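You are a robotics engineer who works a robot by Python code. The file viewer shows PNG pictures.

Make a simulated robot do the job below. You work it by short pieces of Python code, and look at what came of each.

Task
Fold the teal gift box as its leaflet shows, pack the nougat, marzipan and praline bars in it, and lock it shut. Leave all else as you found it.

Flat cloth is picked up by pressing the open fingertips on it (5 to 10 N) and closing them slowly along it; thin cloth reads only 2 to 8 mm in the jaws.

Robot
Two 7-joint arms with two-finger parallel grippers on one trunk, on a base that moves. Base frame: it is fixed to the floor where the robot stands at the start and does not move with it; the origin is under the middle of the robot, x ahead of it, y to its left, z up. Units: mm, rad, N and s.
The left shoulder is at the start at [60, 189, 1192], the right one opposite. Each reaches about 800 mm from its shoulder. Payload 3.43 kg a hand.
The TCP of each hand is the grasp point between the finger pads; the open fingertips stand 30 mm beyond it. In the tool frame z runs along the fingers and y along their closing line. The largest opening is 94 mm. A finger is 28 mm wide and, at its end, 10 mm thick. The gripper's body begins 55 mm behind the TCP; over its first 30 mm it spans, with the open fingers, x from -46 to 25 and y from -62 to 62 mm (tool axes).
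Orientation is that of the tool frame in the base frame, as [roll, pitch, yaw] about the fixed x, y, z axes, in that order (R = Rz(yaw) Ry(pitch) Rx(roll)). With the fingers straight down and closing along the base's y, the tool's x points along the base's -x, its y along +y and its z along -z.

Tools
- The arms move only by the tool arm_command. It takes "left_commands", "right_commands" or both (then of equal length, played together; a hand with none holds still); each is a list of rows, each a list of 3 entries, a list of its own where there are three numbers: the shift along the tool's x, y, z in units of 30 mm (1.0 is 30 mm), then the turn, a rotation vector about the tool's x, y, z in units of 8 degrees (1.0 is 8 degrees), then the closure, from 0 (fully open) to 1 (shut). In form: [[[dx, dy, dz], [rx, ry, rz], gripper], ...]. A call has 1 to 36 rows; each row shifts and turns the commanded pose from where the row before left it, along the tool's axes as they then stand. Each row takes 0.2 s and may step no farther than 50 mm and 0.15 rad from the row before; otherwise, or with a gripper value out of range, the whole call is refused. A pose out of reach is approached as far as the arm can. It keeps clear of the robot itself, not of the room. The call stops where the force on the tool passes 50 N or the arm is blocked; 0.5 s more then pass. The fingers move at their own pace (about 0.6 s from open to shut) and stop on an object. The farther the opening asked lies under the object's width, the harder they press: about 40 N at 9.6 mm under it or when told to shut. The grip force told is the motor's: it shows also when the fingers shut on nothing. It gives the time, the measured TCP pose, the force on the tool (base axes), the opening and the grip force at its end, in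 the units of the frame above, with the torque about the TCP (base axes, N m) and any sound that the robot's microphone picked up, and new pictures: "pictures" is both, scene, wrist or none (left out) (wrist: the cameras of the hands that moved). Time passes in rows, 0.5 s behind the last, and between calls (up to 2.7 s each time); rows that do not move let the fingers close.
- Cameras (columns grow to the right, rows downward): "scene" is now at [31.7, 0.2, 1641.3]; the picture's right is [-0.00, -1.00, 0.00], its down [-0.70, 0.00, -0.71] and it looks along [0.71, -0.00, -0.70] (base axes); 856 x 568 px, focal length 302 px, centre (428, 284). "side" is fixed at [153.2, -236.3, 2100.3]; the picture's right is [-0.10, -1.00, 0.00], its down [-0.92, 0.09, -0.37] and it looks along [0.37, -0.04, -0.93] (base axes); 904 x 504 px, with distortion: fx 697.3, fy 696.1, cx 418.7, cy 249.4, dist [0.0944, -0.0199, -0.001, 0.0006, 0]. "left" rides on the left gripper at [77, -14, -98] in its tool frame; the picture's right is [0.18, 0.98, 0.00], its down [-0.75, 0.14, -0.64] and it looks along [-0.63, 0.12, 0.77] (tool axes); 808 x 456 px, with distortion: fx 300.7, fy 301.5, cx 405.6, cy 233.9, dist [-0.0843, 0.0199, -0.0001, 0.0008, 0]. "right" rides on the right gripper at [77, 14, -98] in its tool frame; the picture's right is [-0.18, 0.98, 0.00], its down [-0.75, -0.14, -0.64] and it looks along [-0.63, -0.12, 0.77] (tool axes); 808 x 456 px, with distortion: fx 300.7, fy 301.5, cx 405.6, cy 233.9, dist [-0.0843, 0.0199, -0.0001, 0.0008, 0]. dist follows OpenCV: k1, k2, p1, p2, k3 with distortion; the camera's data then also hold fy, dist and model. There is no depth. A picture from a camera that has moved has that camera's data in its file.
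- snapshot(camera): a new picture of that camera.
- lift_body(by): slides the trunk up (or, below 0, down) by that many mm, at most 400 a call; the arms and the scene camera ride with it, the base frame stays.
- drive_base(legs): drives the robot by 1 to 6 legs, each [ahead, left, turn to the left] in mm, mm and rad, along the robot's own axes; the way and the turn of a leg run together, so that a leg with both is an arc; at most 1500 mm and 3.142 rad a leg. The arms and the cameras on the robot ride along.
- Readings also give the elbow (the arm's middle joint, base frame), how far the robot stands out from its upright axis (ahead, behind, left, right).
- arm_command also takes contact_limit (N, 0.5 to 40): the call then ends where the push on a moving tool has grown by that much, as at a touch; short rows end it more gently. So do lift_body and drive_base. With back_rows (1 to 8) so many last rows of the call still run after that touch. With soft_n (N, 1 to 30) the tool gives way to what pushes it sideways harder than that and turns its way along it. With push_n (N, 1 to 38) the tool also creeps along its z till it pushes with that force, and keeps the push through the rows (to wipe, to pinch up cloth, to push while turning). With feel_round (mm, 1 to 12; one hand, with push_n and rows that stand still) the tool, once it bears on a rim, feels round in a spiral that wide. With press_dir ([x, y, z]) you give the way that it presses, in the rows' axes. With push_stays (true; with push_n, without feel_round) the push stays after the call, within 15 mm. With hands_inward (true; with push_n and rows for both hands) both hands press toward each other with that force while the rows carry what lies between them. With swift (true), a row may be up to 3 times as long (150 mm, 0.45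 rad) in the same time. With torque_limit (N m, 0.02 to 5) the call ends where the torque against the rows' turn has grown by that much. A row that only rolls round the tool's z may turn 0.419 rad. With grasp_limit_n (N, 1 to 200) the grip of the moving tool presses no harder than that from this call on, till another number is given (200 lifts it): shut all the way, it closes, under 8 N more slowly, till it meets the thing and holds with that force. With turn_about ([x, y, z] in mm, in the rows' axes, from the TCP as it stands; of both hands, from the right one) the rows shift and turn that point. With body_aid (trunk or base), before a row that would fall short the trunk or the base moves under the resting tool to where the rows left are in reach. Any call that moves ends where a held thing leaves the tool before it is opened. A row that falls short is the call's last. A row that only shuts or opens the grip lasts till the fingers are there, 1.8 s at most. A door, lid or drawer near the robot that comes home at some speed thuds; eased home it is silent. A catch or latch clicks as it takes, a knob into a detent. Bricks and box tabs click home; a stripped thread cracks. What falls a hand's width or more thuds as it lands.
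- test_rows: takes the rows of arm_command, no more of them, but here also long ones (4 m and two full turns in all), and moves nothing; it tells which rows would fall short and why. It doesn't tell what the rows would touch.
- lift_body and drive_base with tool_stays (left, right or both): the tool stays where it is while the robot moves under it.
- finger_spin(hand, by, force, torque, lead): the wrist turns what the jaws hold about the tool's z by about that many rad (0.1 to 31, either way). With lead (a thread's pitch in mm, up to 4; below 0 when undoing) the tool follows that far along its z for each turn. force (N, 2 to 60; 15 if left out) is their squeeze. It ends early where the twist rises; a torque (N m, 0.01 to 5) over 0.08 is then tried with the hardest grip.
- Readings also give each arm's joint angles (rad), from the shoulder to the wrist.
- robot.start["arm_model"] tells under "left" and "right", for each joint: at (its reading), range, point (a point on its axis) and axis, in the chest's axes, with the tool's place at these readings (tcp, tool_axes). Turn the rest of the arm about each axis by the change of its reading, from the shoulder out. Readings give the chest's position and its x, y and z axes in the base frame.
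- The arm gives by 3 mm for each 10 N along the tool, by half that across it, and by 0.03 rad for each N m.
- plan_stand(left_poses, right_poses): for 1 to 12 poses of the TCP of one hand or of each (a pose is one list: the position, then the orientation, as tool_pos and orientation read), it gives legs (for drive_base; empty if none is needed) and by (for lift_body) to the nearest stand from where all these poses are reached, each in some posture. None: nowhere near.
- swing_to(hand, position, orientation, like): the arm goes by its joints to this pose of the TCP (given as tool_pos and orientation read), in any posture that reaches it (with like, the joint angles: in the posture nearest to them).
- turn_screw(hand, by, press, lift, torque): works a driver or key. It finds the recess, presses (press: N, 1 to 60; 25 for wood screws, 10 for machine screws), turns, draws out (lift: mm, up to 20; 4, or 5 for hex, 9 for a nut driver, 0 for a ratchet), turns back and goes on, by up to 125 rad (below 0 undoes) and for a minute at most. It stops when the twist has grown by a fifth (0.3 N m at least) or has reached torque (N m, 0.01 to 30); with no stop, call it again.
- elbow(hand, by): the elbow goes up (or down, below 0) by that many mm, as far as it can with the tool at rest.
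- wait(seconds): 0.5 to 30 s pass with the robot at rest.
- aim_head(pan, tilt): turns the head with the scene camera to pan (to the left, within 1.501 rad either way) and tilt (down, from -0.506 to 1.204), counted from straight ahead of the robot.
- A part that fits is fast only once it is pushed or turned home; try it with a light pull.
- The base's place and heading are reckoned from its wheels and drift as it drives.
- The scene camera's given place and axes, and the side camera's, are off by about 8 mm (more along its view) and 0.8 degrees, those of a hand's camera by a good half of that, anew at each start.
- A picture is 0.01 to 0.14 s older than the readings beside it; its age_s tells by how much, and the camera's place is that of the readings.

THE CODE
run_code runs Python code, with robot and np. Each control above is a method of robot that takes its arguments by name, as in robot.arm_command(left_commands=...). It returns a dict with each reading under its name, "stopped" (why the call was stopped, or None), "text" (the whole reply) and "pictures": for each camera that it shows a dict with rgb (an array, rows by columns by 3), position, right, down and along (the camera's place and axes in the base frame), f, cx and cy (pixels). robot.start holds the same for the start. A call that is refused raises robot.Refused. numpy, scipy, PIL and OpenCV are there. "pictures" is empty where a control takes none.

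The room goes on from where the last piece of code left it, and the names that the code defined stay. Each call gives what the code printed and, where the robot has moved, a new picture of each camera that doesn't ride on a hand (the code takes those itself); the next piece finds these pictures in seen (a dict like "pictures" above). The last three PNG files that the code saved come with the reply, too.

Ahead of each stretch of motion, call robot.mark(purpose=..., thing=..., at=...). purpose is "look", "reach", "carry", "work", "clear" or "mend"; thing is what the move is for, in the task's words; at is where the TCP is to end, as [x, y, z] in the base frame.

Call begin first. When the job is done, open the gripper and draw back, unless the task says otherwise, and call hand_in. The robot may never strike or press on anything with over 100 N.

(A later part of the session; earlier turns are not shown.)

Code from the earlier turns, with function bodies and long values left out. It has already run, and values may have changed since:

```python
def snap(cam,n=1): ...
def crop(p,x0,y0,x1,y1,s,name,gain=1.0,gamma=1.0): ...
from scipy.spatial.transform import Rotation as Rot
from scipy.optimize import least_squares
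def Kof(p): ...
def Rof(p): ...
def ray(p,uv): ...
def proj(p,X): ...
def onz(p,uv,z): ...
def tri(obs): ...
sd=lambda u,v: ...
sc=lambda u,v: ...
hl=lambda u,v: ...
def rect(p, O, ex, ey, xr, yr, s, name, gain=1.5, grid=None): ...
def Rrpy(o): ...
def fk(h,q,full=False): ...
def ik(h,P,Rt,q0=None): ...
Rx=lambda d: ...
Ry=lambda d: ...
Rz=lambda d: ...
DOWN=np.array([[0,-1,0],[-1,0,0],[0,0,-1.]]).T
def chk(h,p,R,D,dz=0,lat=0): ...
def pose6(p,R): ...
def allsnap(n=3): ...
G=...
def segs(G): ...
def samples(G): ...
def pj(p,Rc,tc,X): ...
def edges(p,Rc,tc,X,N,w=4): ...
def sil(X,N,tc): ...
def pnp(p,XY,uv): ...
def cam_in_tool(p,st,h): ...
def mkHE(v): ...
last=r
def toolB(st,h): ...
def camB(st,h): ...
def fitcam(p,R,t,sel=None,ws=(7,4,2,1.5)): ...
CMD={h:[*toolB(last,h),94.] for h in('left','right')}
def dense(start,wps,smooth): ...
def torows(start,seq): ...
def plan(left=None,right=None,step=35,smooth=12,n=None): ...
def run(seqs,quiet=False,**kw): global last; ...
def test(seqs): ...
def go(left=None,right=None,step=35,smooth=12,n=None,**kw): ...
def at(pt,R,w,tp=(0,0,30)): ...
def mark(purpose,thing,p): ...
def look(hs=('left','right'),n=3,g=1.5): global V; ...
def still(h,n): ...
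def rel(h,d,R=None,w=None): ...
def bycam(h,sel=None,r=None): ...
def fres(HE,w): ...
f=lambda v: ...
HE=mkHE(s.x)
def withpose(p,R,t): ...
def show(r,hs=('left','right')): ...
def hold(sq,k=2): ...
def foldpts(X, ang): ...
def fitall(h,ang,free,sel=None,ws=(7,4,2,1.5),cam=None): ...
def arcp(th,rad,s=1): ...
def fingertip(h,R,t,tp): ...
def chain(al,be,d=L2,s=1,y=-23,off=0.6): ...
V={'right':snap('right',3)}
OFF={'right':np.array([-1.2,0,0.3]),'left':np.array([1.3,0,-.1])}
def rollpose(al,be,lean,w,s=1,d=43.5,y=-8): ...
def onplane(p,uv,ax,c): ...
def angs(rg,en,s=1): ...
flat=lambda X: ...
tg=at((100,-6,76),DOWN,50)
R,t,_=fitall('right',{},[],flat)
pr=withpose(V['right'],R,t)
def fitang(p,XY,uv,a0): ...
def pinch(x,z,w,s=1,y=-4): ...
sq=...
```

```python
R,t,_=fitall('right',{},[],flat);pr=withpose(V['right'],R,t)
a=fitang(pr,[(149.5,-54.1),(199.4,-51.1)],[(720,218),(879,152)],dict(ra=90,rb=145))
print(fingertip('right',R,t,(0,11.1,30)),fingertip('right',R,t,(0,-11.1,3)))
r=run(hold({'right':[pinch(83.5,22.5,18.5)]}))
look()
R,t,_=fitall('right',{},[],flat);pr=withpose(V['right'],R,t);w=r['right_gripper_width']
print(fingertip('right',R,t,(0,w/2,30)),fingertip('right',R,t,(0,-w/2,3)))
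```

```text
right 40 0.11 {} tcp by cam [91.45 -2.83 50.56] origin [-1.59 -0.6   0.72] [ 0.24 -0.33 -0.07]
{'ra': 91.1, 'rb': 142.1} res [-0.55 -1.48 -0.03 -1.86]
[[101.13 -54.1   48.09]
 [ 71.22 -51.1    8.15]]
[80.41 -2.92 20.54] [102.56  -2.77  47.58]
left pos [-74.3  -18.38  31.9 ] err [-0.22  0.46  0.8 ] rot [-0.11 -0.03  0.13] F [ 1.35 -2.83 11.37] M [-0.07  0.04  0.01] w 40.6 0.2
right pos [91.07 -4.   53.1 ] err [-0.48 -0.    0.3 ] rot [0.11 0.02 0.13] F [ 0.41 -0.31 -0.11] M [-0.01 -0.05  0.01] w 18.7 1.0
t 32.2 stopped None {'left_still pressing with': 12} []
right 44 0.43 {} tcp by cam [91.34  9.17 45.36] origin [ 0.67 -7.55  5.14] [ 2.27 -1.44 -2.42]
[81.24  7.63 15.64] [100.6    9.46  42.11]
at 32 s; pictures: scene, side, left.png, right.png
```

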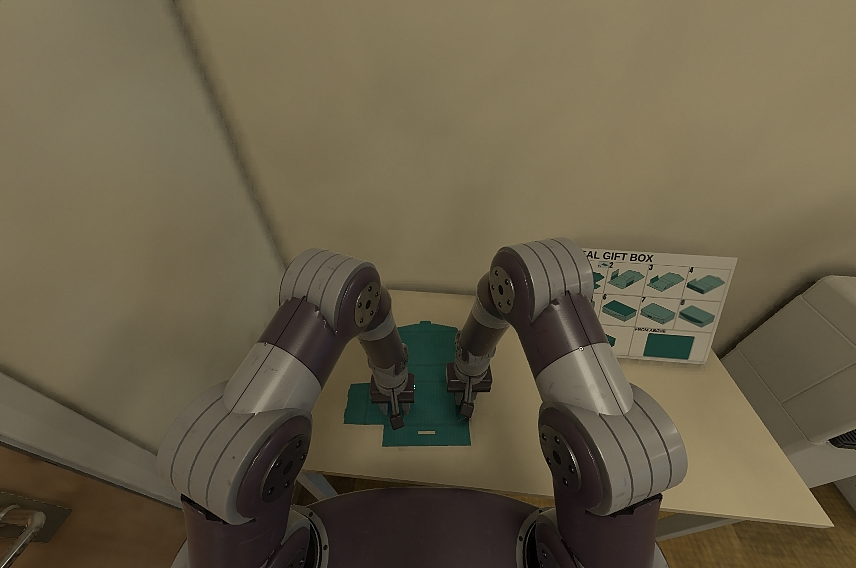

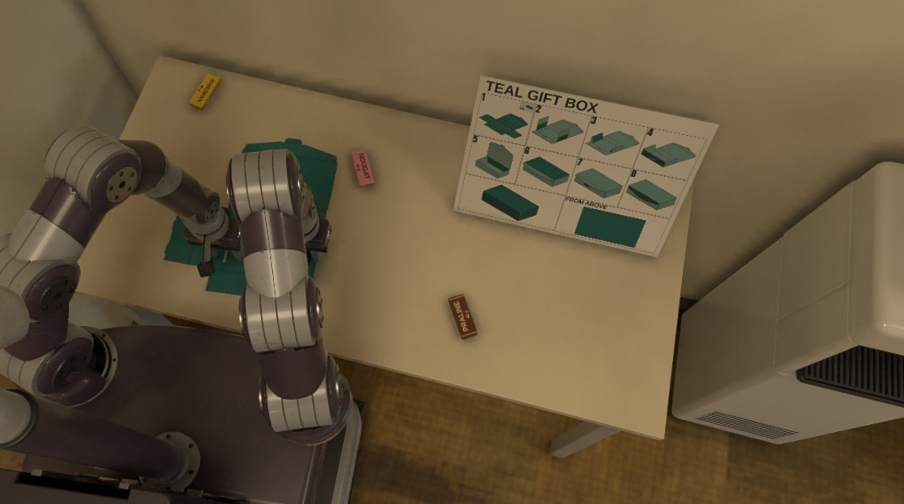

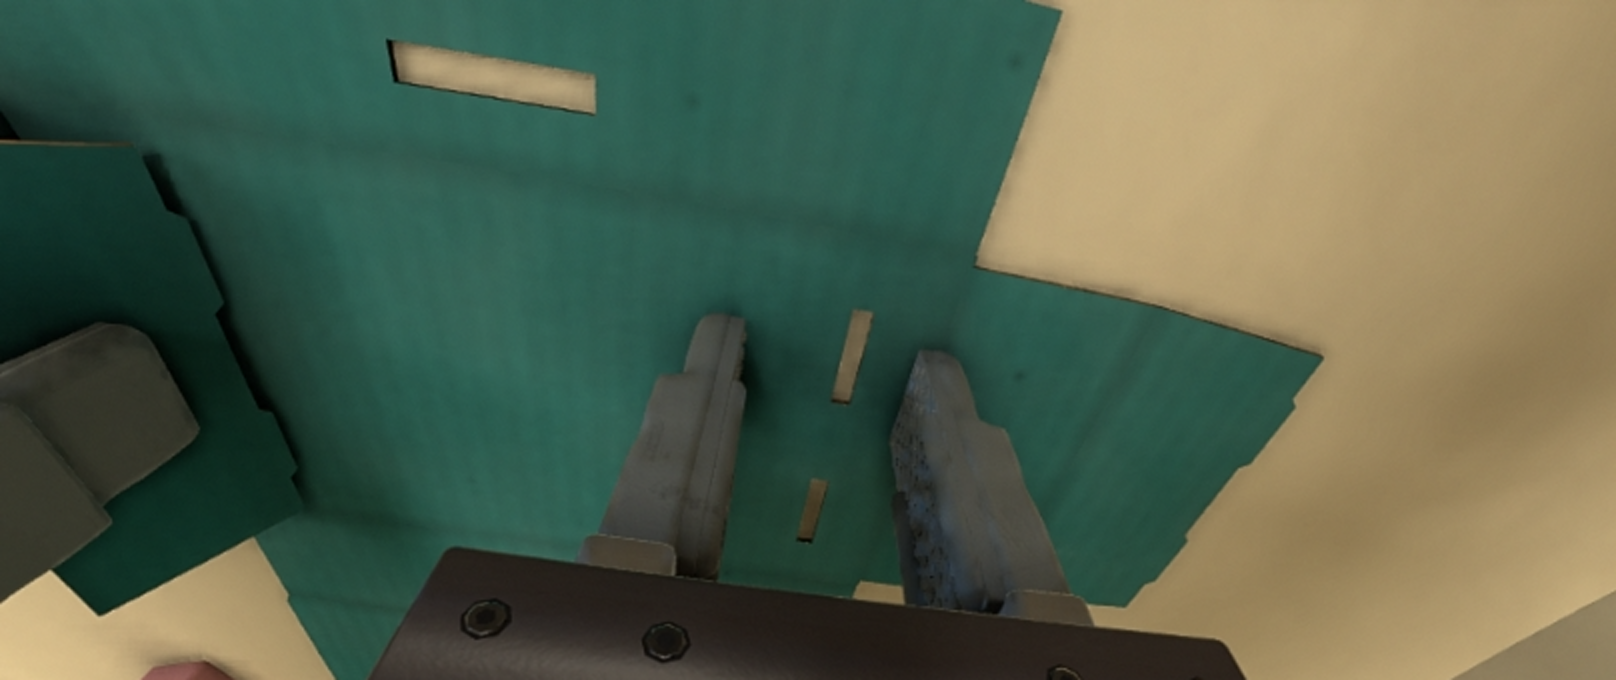

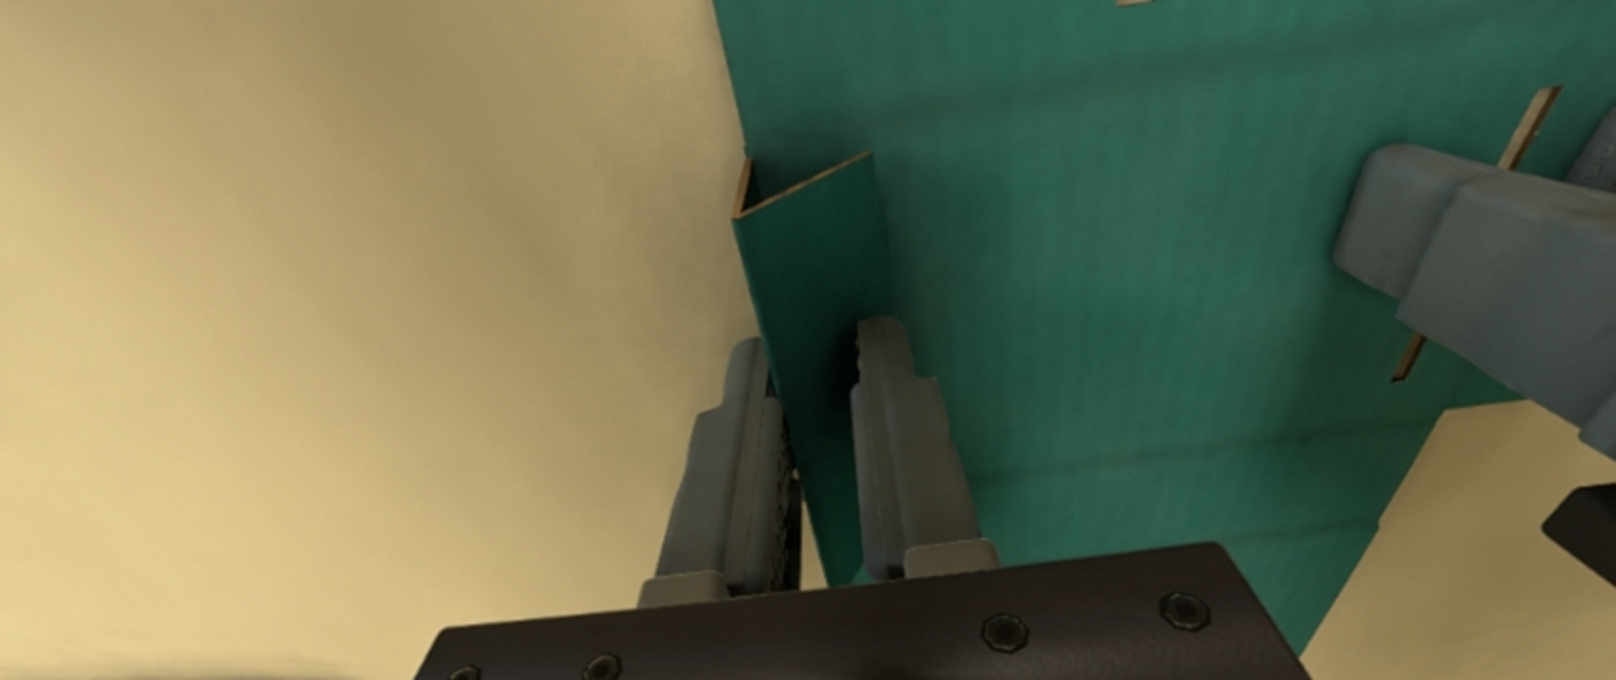

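```python
def fitall(h,ang,free,sel=None,ws=(6,4,2,1.5),cam=None,pw=1.):
    p=V[h];R,t=cam or camB(last,h);R0_,t0=R,t;X,N=samples(G);ang=dict(ang)
    if sel is not None: m=sel(X);X=X[m];N=N[m]
    for w in ws:
        Xs=sil(X,N,t);idx,E,n=edges(p,R,t,foldpts(Xs,ang),N,w)
        def f(v):
            a=dict(ang);a.update({k:ang.get(k,0)+d for k,d in zip(free,v[6:])});R2=Rot.from_rotvec(v[:3]).as_matrix()@R
            return np.r_[((pj(p,R2,t+v[3:6],foldpts(Xs,a)[idx])-E)*n).sum(1),pw*Rot.from_matrix(R2@R0_.T).as_rotvec()*150,pw*(t+v[3:6]-t0+OFF[h])*.2]
        s=least_squares(f,np.zeros(6+len(free)),loss='soft_l1',f_scale=.3);v=s.x
        R=Rot.from_rotvec(v[:3]).as_matrix()@R;t=t+v[3:6];ang.update({k:ang.get(k,0)+d for k,d in zip(free,v[6:])})
    Rb=R0_@R.T;Rt=R@HE[h][0].T
    print(h,len(idx),round(np.std(s.fun),2),{k:round(float(a),1) for k,a in ang.items()},'tcp by cam',t-Rt@HE[h][1],'origin',t0-Rb@t,Rot.from_matrix(Rb).as_euler('xyz',degrees=True))
    return R,t,ang
R,t,_=fitall('right',{},[],flat);pr=withpose(V['right'],R,t)
a=fitang(pr,[(149.5,-54.1),(199.4,-51.1)],[(737,217),(871,153)],dict(ra=90,rb=145))
print(fingertip('right',R,t,(0,w/2,30)),fingertip('right',R,t,(0,-w/2,3)))
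r=run(hold({'right':[pinch(88,22.5,15.2),pinch(91.3,22.3,12.1)]}))
look()
R,t,_=fitall('right',{},[],flat);pr=withpose(V['right'],R,t);w=r['right_gripper_width']
print(fingertip('right',R,t,(0,w/2,30)),fingertip('right',R,t,(0,-w/2,3)))
crop(V['left'],0,50,160,260,4,'l.png',2.5)
```

```text
right 41 0.15 {} tcp by cam [92.76 -4.41 52.33] origin [-1.71  0.4   0.8 ] [0.11 0.02 0.07]
{'ra': 92.9, 'rb': 146.0} res [ 0.09  0.7  -0.03 -0.53]
[[ 99.64 -54.1   48.04]
 [ 73.84 -51.1    5.33]]
[83.41 -4.42 22.34] [102.11  -4.4   49.33]
left pos [-74.25 -18.16  33.  ] err [-0.16  0.68  1.9 ] rot [-0.11 -0.09  0.13] F [ 2.99 -1.82 10.83] M [-0.04  0.05 -0.04] w 40.3 0.1
right pos [95.05 -3.86 52.9 ] err [-1.1   0.14  0.3 ] rot [0.23 0.26 0.13] F [-6.47  0.3   3.11] M [ 0.03  0.19 -0.03] w 13.4 3.1
t 33.1 stopped None {'left_still pressing with': 12, 'heard': 'click, click'} []
right 42 0.15 {} tcp by cam [96.38 -4.09 52.63] origin [-1.34  0.24  0.28] [0.13 0.   0.06]
[89.54 -4.05 22.66] [103.07  -4.08  49.6 ]
at 33 s; pictures: scene, side, left.png, right.png, l.png
```

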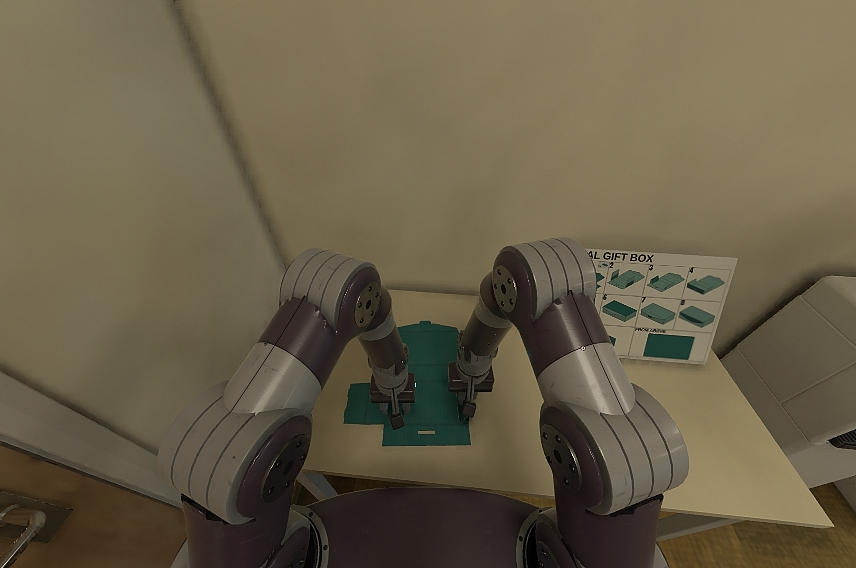

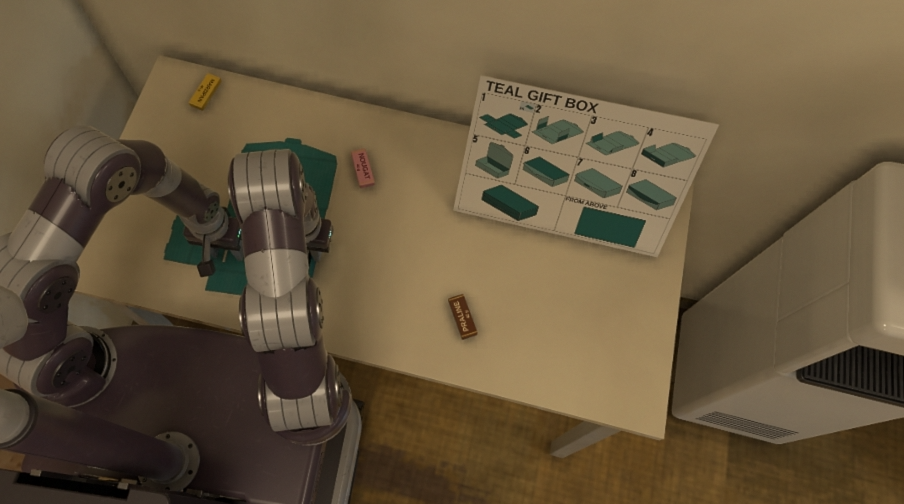

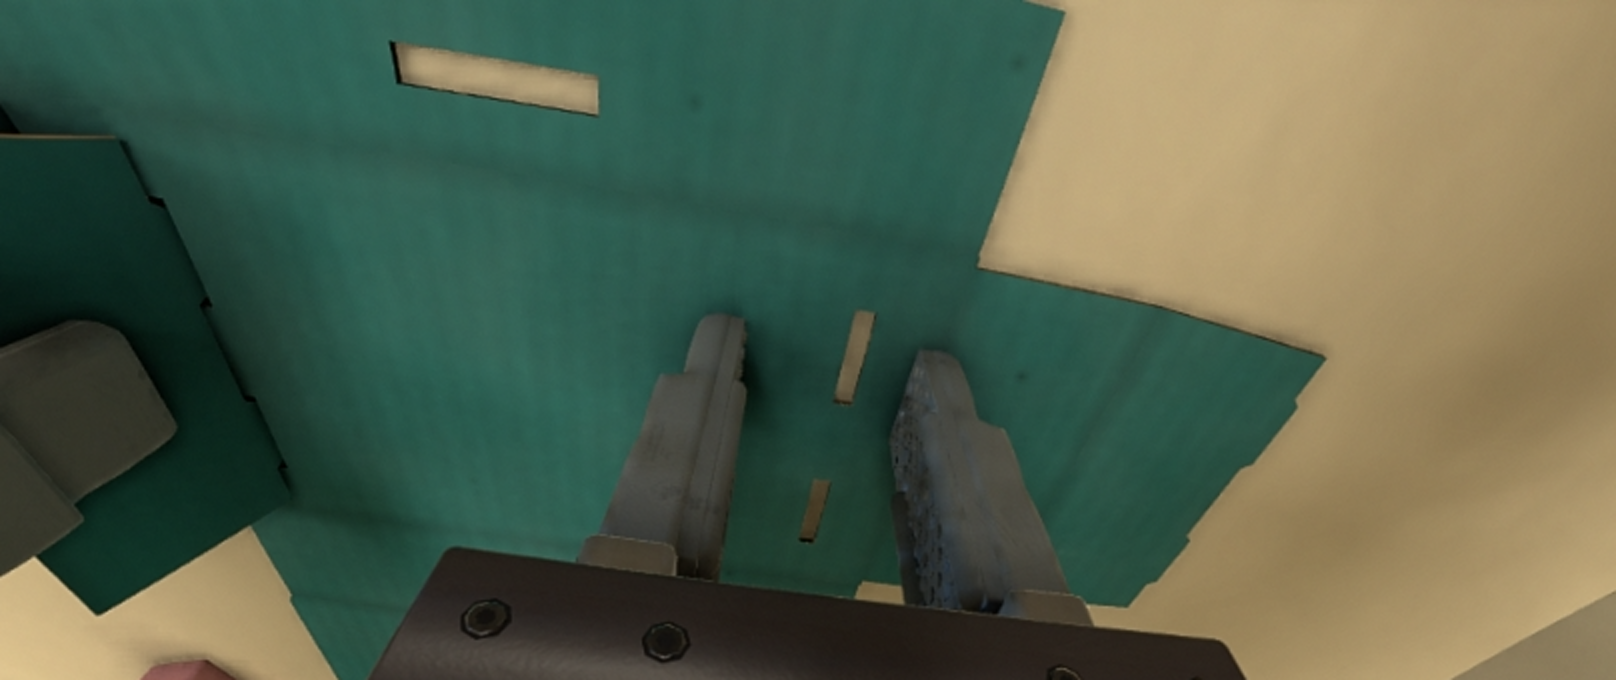

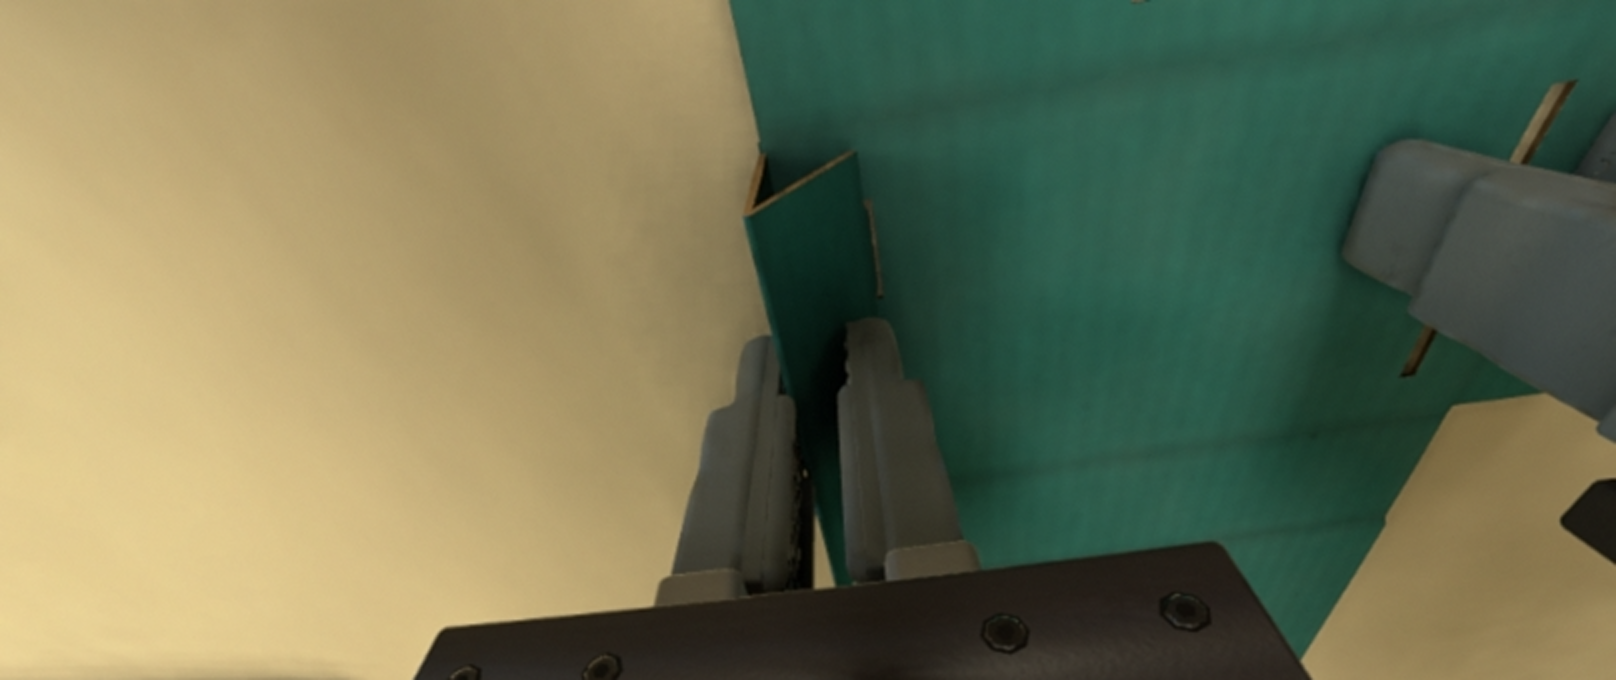

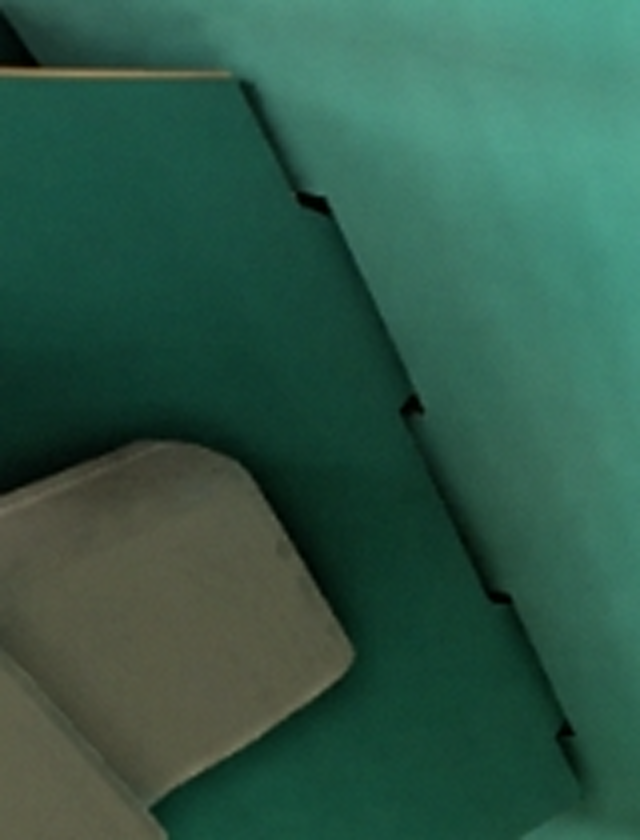

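```python
CMD['left'][:2]=toolB(last,'left')
Rl=Ry(-1.5)@DOWN;Rh=Ry(-1.5)@DOWN
sq=plan(left=[rel('left',(-3,0,12),DOWN,45),at((-200,-23,16),Rl,94,(0,47,30)),at((-204.5,-23,3),Rl,94,(0,47,30))],
        right=[rel('right',(-2,0,0),DOWN,44),at((95,-20,12),Rh,60),at((66,-23,4),Rh,60,(0,30,30))],step=20,smooth=4)
mark('reach','side wall of the teal gift box',sq['left'][-1][0])
r=run(sq)
look()
R,t,_=fitall('left',{},[],flat);print(fingertip('left',R,t,(0,47,30)),fingertip('left',R,t,(0,-47,30)))
R,t,_=fitall('right',{},[],flat);print(fingertip('right',R,t,(0,30,30)))
```

```text
left pos [-160.69  -21.11   32.2 ] err [-2.39  1.89 -2.02] rot [ 0.17 -1.24 -0.1 ] F [-0.38  0.73  4.7 ] M [ 0.01  0.28 -0.01] w 93.8 0.0
right pos [ 94.44 -21.29  34.3 ] err [-0.77  1.71 -0.48] rot [ 0.23 -1.58  0.13] F [ 0.68 -0.25 -0.5 ] M [-0.01 -0.02 -0.02] w 60.2 0.1
t 35.7 stopped None {} []
left 106 0.24 {} tcp by cam [-161.06  -20.85   31.02] origin [0.08 1.25 0.74] [0.42 0.21 0.46]
[-207.28  -20.54   -0.16] [-113.31  -21.44    2.23]
right 70 0.16 {} tcp by cam [ 95.3  -24.05  33.28] origin [-1.01  2.31  1.12] [0.06 0.04 0.29]
[ 66.16 -23.88   2.44]
at 36 s; pictures: scene, side, left.png, right.png
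```

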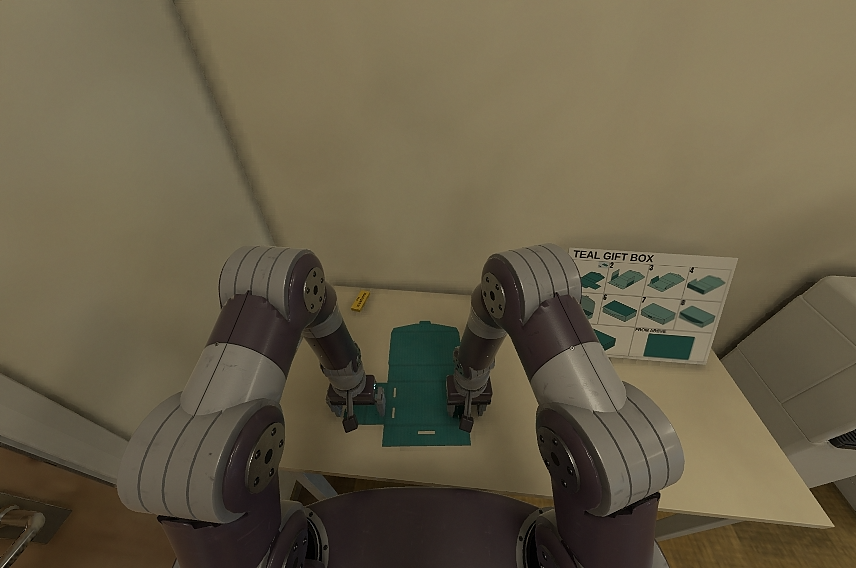

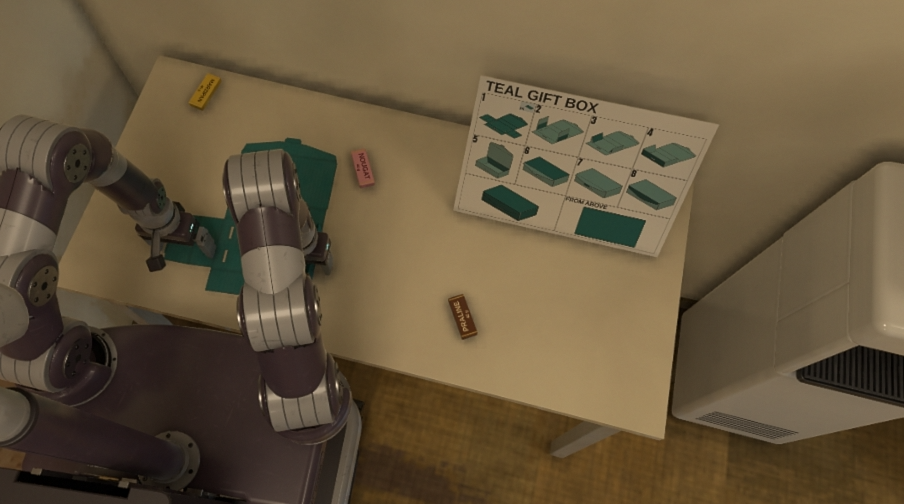

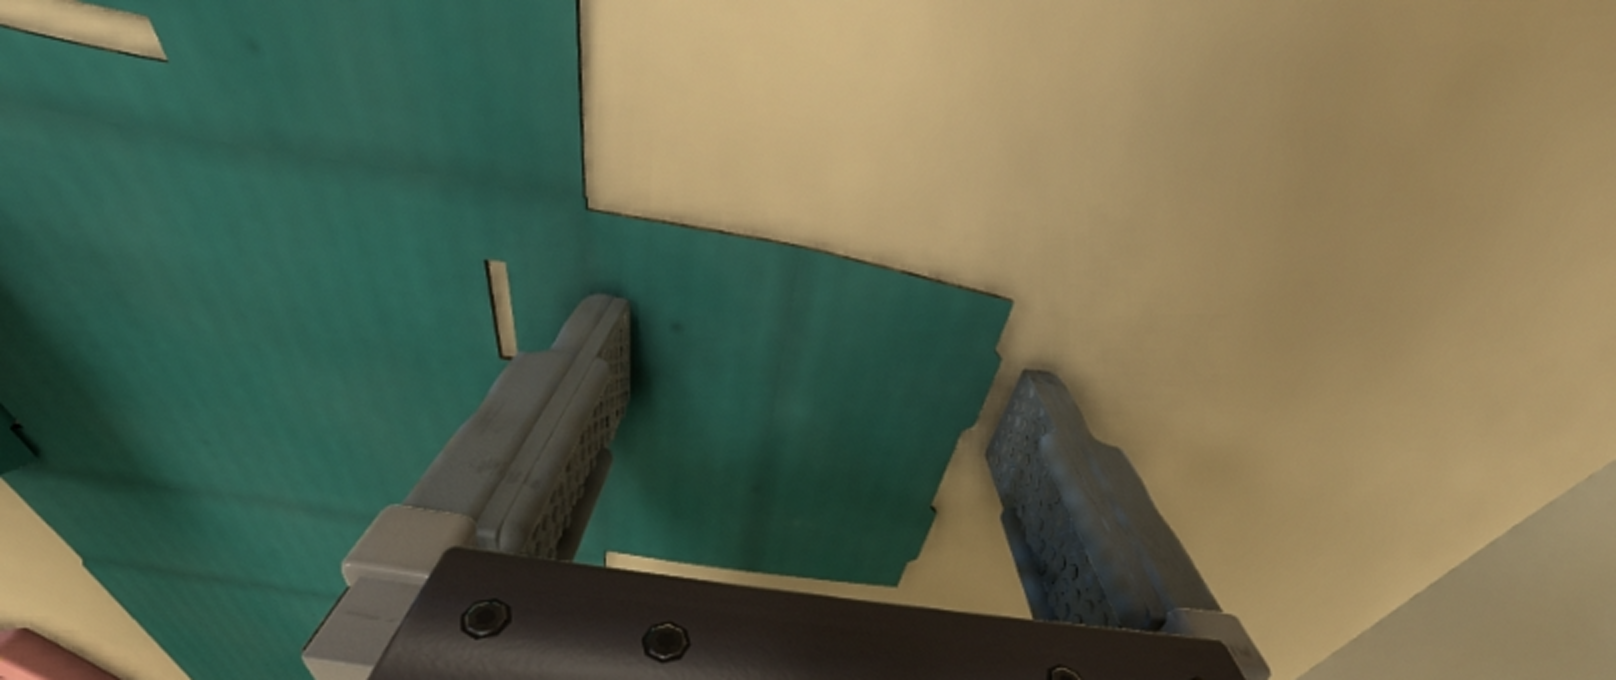

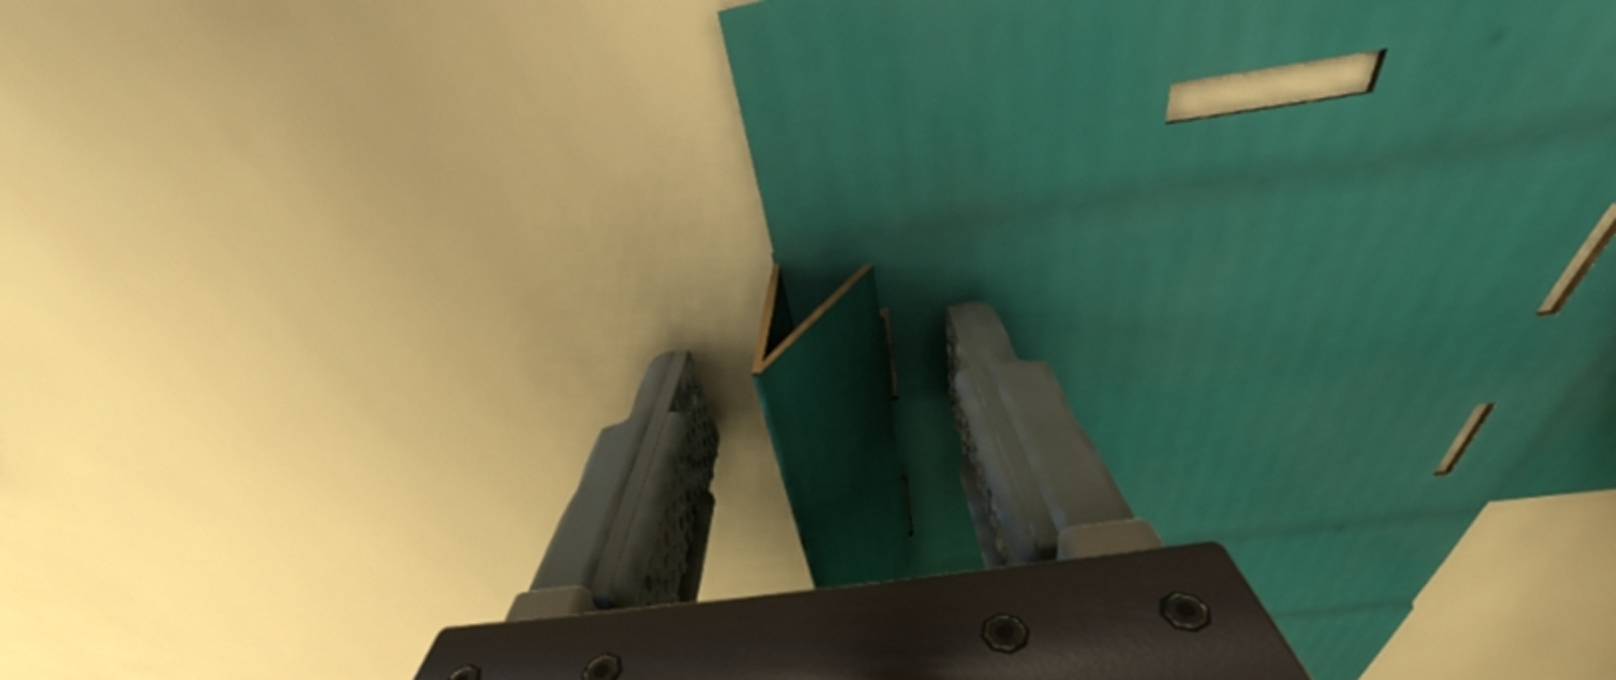

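```python
mark('work','teal gift box',(95,-23,32))
r=run(still('right',5),push_n=12,push_stays=True)
CMD['left'][0]=np.array([-161.1,-20.9,29.7]);OFF['left']=np.array([0,0,0.])
mark('work','side wall of the teal gift box',(-154,-22,31))
r=run(hold({'left':[rel('left',(1.5,-.5,.9)),rel('left',(4.5,-1,.9)),rel('left',(6.6,-1,.9))]}))
V={'left':snap('left',3)}
R,t,a=fitall('left',{},['la','lb'],flat);print(fingertip('left',R,t,(0,47,30)),fingertip('left',R,t,(0,-47,30)))
crop(V['left'],440,130,560,300,5,'l.png',1.8)
```

```text
left pos [-160.55  -21.28   32.  ] err [-2.25  1.72 -2.22] rot [ 0.05 -1.07 -0.38] F [-0.25  0.85  4.48] M [-0.03  0.27 -0.03] w 93.8 0.0
right pos [ 94.83 -23.36  32.3 ] err [-0.37 -0.36 -2.48] rot [ 0.4  -1.01  0.07] F [ 2.23  0.11 10.73] M [-0.04  0.31  0.02] w 59.9 0.1
t 36.9 stopped None {'right_still pressing with': 12} []
left pos [-154.29  -21.62   32.  ] err [0.21 0.28 1.4 ] rot [ 0.23 -1.07 -0.33] F [-8.54  1.58 10.05] M [-0.08  0.3  -0.1 ] w 93.8 0.1
right pos [ 94.52 -23.33  32.4 ] err [-0.32  0.03  0.1 ] rot [ 0.4  -1.01  0.07] F [ 5.06  0.62 11.84] M [-0.05  0.26  0.02] w 59.2 0.1
t 38.0 stopped None {'right_still pressing with': 12} []
left 106 0.22 {'la': 0.1, 'lb': -0.1} tcp by cam [-155.62  -22.63   30.74] origin [1.18 2.23 1.41] [0.39 0.   0.37]
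[-202.05  -22.16   -0.13] [-108.07  -23.29    1.63]
at 38 s; pictures: scene, side, l.png
```

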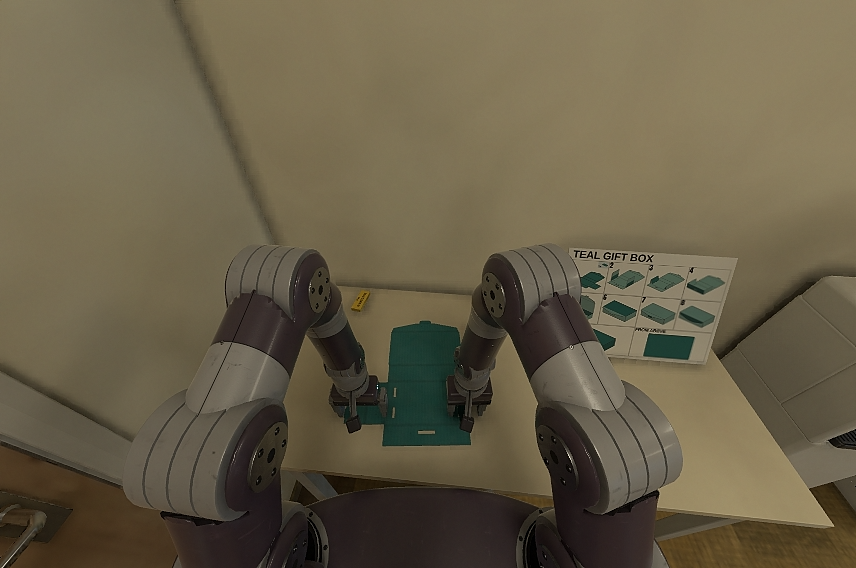

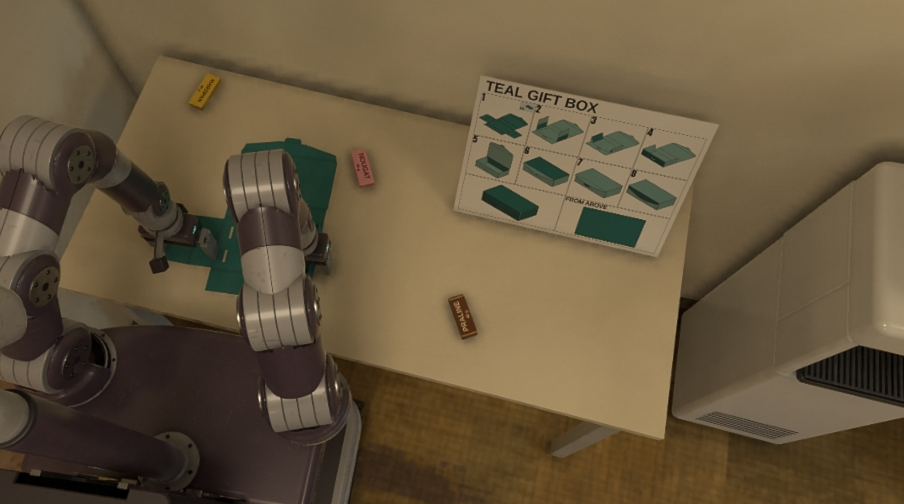

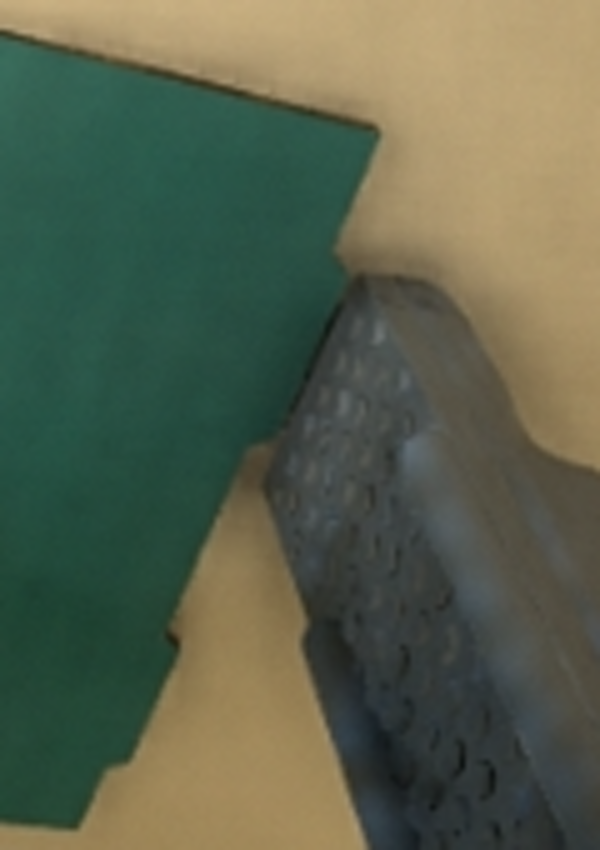

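```python
P0=CMD['left'][0]+[-.5,0,2.6]
sq=[(P0+[0,0,-.6],Rl,94)]+[(arcp(th,rad,-1),Rl,94) for th,rad in[(4,99.9),(12,99.4),(21,98.5),(31,97)]]
mark('work','side wall of the teal gift box',sq[-1][0])
r=run({'left':sq})
look(['left'])
```

```text
left pos [-137.55  -23.63   85.8 ] err [ 0.6  -1.73  2.64] rot [ 0.06 -1.35 -0.1 ] F [ 0.29 -0.75  0.2 ] M [-0.03  0.   -0.01] w 93.8 0.2
right pos [ 94.71 -23.29  32.3 ] err [-0.12  0.07  0.  ] rot [ 0.4  -0.95  0.07] F [ 3.32 -0.12 11.9 ] M [-0.06  0.3   0.  ] w 59.8 0.0
t 39.5 stopped None {'right_still pressing with': 12} []
at 39 s; pictures: scene, side, left.png
```

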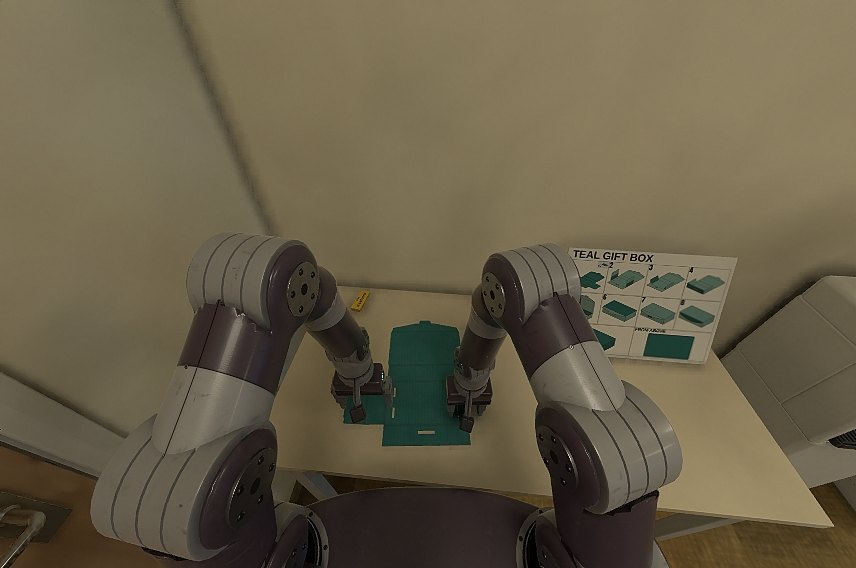

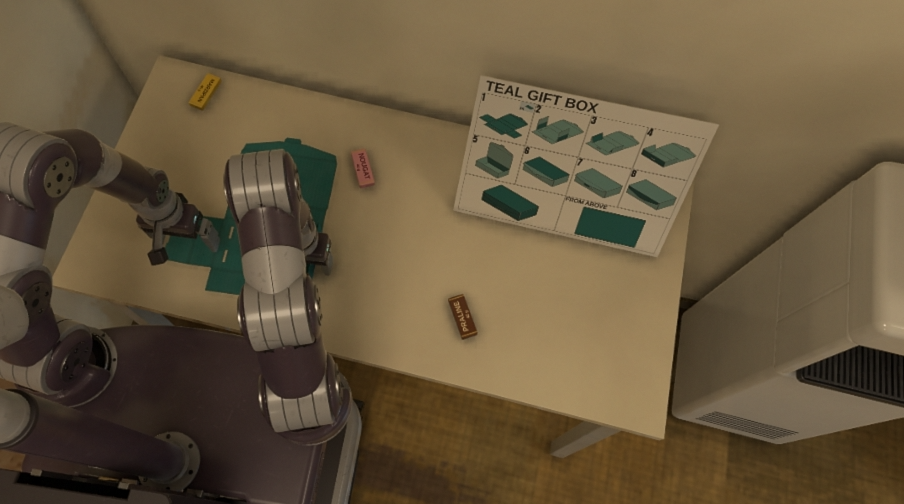

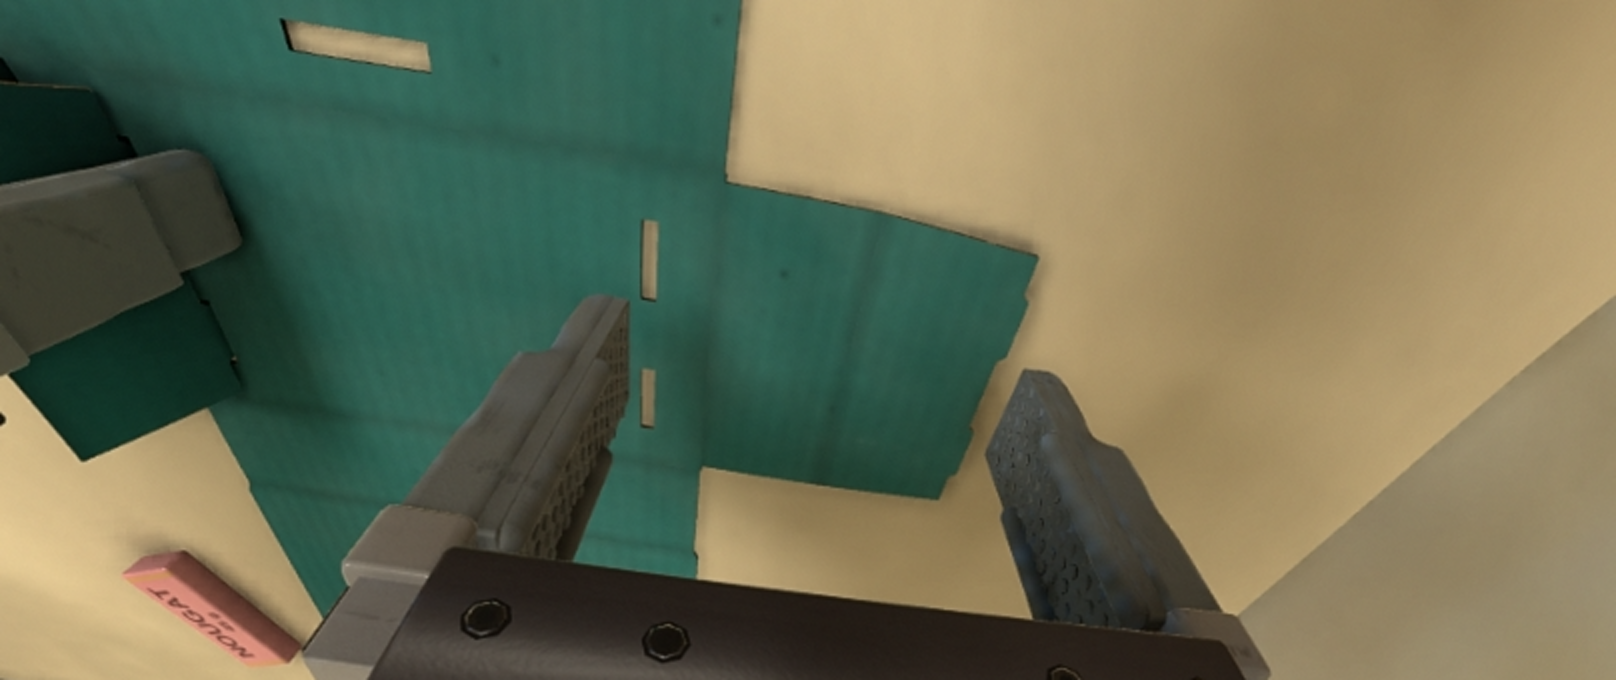

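```python
R,t,a=fitall('left',{},['la','lb'],flat);print(foldpts([-202,0,0],a))
CMD['left'][0]=fingertip('left',R,t,(0,0,0))
Rl=Ry(-2)@DOWN
tg=at((-204.5,-23,.9),Rl,94,(0,47,30))
mark('mend','side wall of the teal gift box',tg[0])
r=run(hold(plan(left=[at((-205,-23,18),Rl,94,(0,47,30)),tg],step=20,smooth=4)))
V={'left':snap('left',4)}
R,t,a=fitall('left',a,['la','lb'],flat);print(foldpts([-202,0,0],a),fingertip('left',R,t,(0,47,30)),fingertip('left',R,t,(0,-47,30)))
crop(V['left'],440,130,560,300,5,'l.png',1.8)
```

```text
left 140 0.2 {'la': 0.8, 'lb': 0.6} tcp by cam [-138.31  -24.67   84.65] origin [0.49 2.39 1.1 ] [0.24 0.06 0.41]
[[-202.      0.      1.88]]
left pos [-157.55  -22.61   32.9 ] err [1.03 0.39 0.38] rot [ 0.05 -1.75 -0.27] F [0.69 0.75 4.  ] M [-0.02  0.19 -0.02] w 93.8 0.0
right pos [ 94.74 -23.38  32.3 ] err [-0.1  -0.02  0.  ] rot [ 0.4  -0.95  0.07] F [ 2.7   0.41 11.36] M [-0.03  0.32  0.02] w 59.9 0.0
t 40.8 stopped None {'right_still pressing with': 12} []
left 108 0.25 {'la': 0.7, 'lb': 0.7} tcp by cam [-158.7   -22.52   31.41] origin [0.98 1.15 1.58] [0.31 0.01 0.39]
[[-201.99    0.      1.92]] [-204.75  -22.13   -0.03] [-110.8   -23.19    2.87]
at 41 s; pictures: scene, side, l.png
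```

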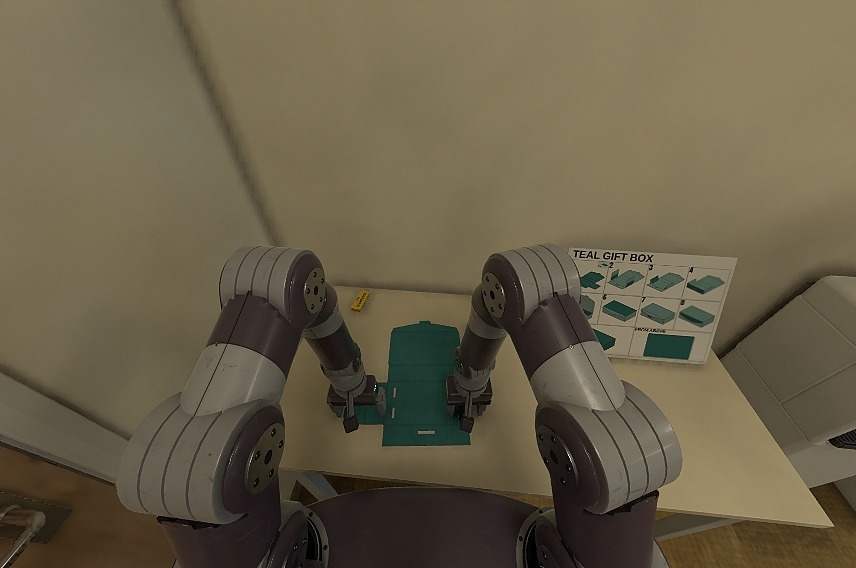

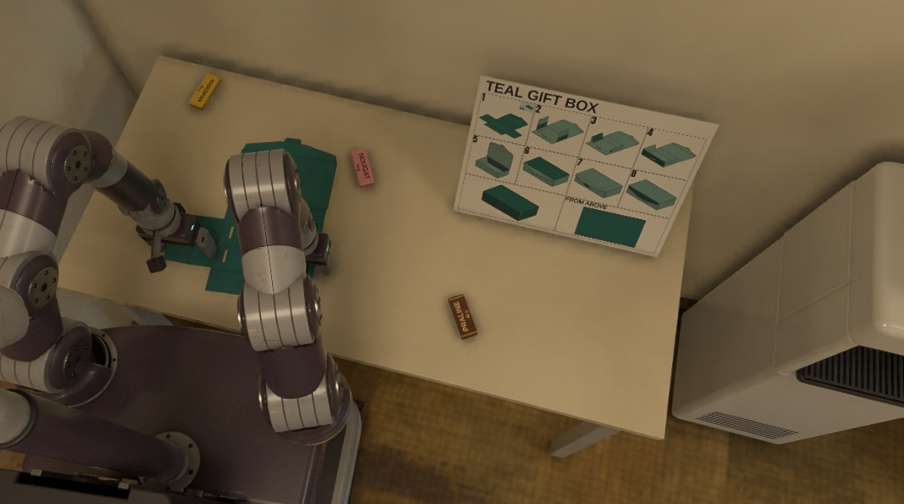

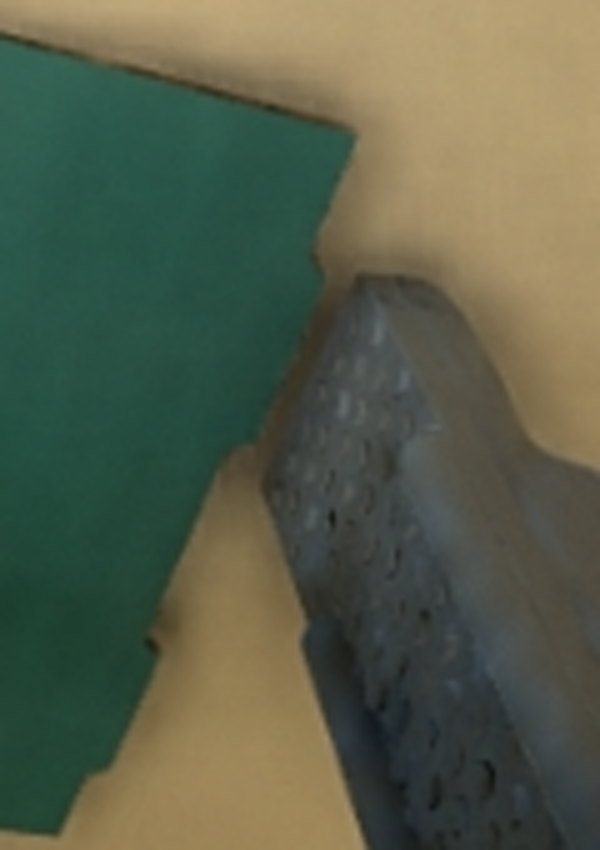

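```python
P0=CMD['left'][0]+[4.7,0,1.0]
sq=[rel('left',(2,0,.9)),(P0,Rl,94),(P0,Rl,94)]+[(arcp(th,rad,-1),Rl,94) for th,rad in[(3,99.9),(9,99.6),(17,98.9),(25,98),(31,97)]]
P1=sq[-1][0];E0=chain(19.8,26.6,s=-1)
sq+=[(P1+chain(al,be,s=-1)-E0,Rl,94) for al,be in[(23,37),(27,49),(30,60)]]
mark('work','side wall of the teal gift box',sq[-1][0])
r=run({'left':sq})
look(['left'])
```

```text
left pos [-95.05 -23.61 104.1 ] err [ 2.37 -0.61 -1.94] rot [-0.   -1.81 -0.27] F [-0.37 -0.19  0.9 ] M [-0.    0.06  0.01] w 94.0 0.0
right pos [ 94.54 -23.43  32.3 ] err [-0.29 -0.07  0.  ] rot [ 0.4  -0.95  0.07] F [ 3.9 -0.8 11.5] M [-0.08  0.33 -0.01] w 59.9 0.1
t 43.5 stopped None {'right_still pressing with': 12} []
at 44 s; pictures: scene, side, left.png
```

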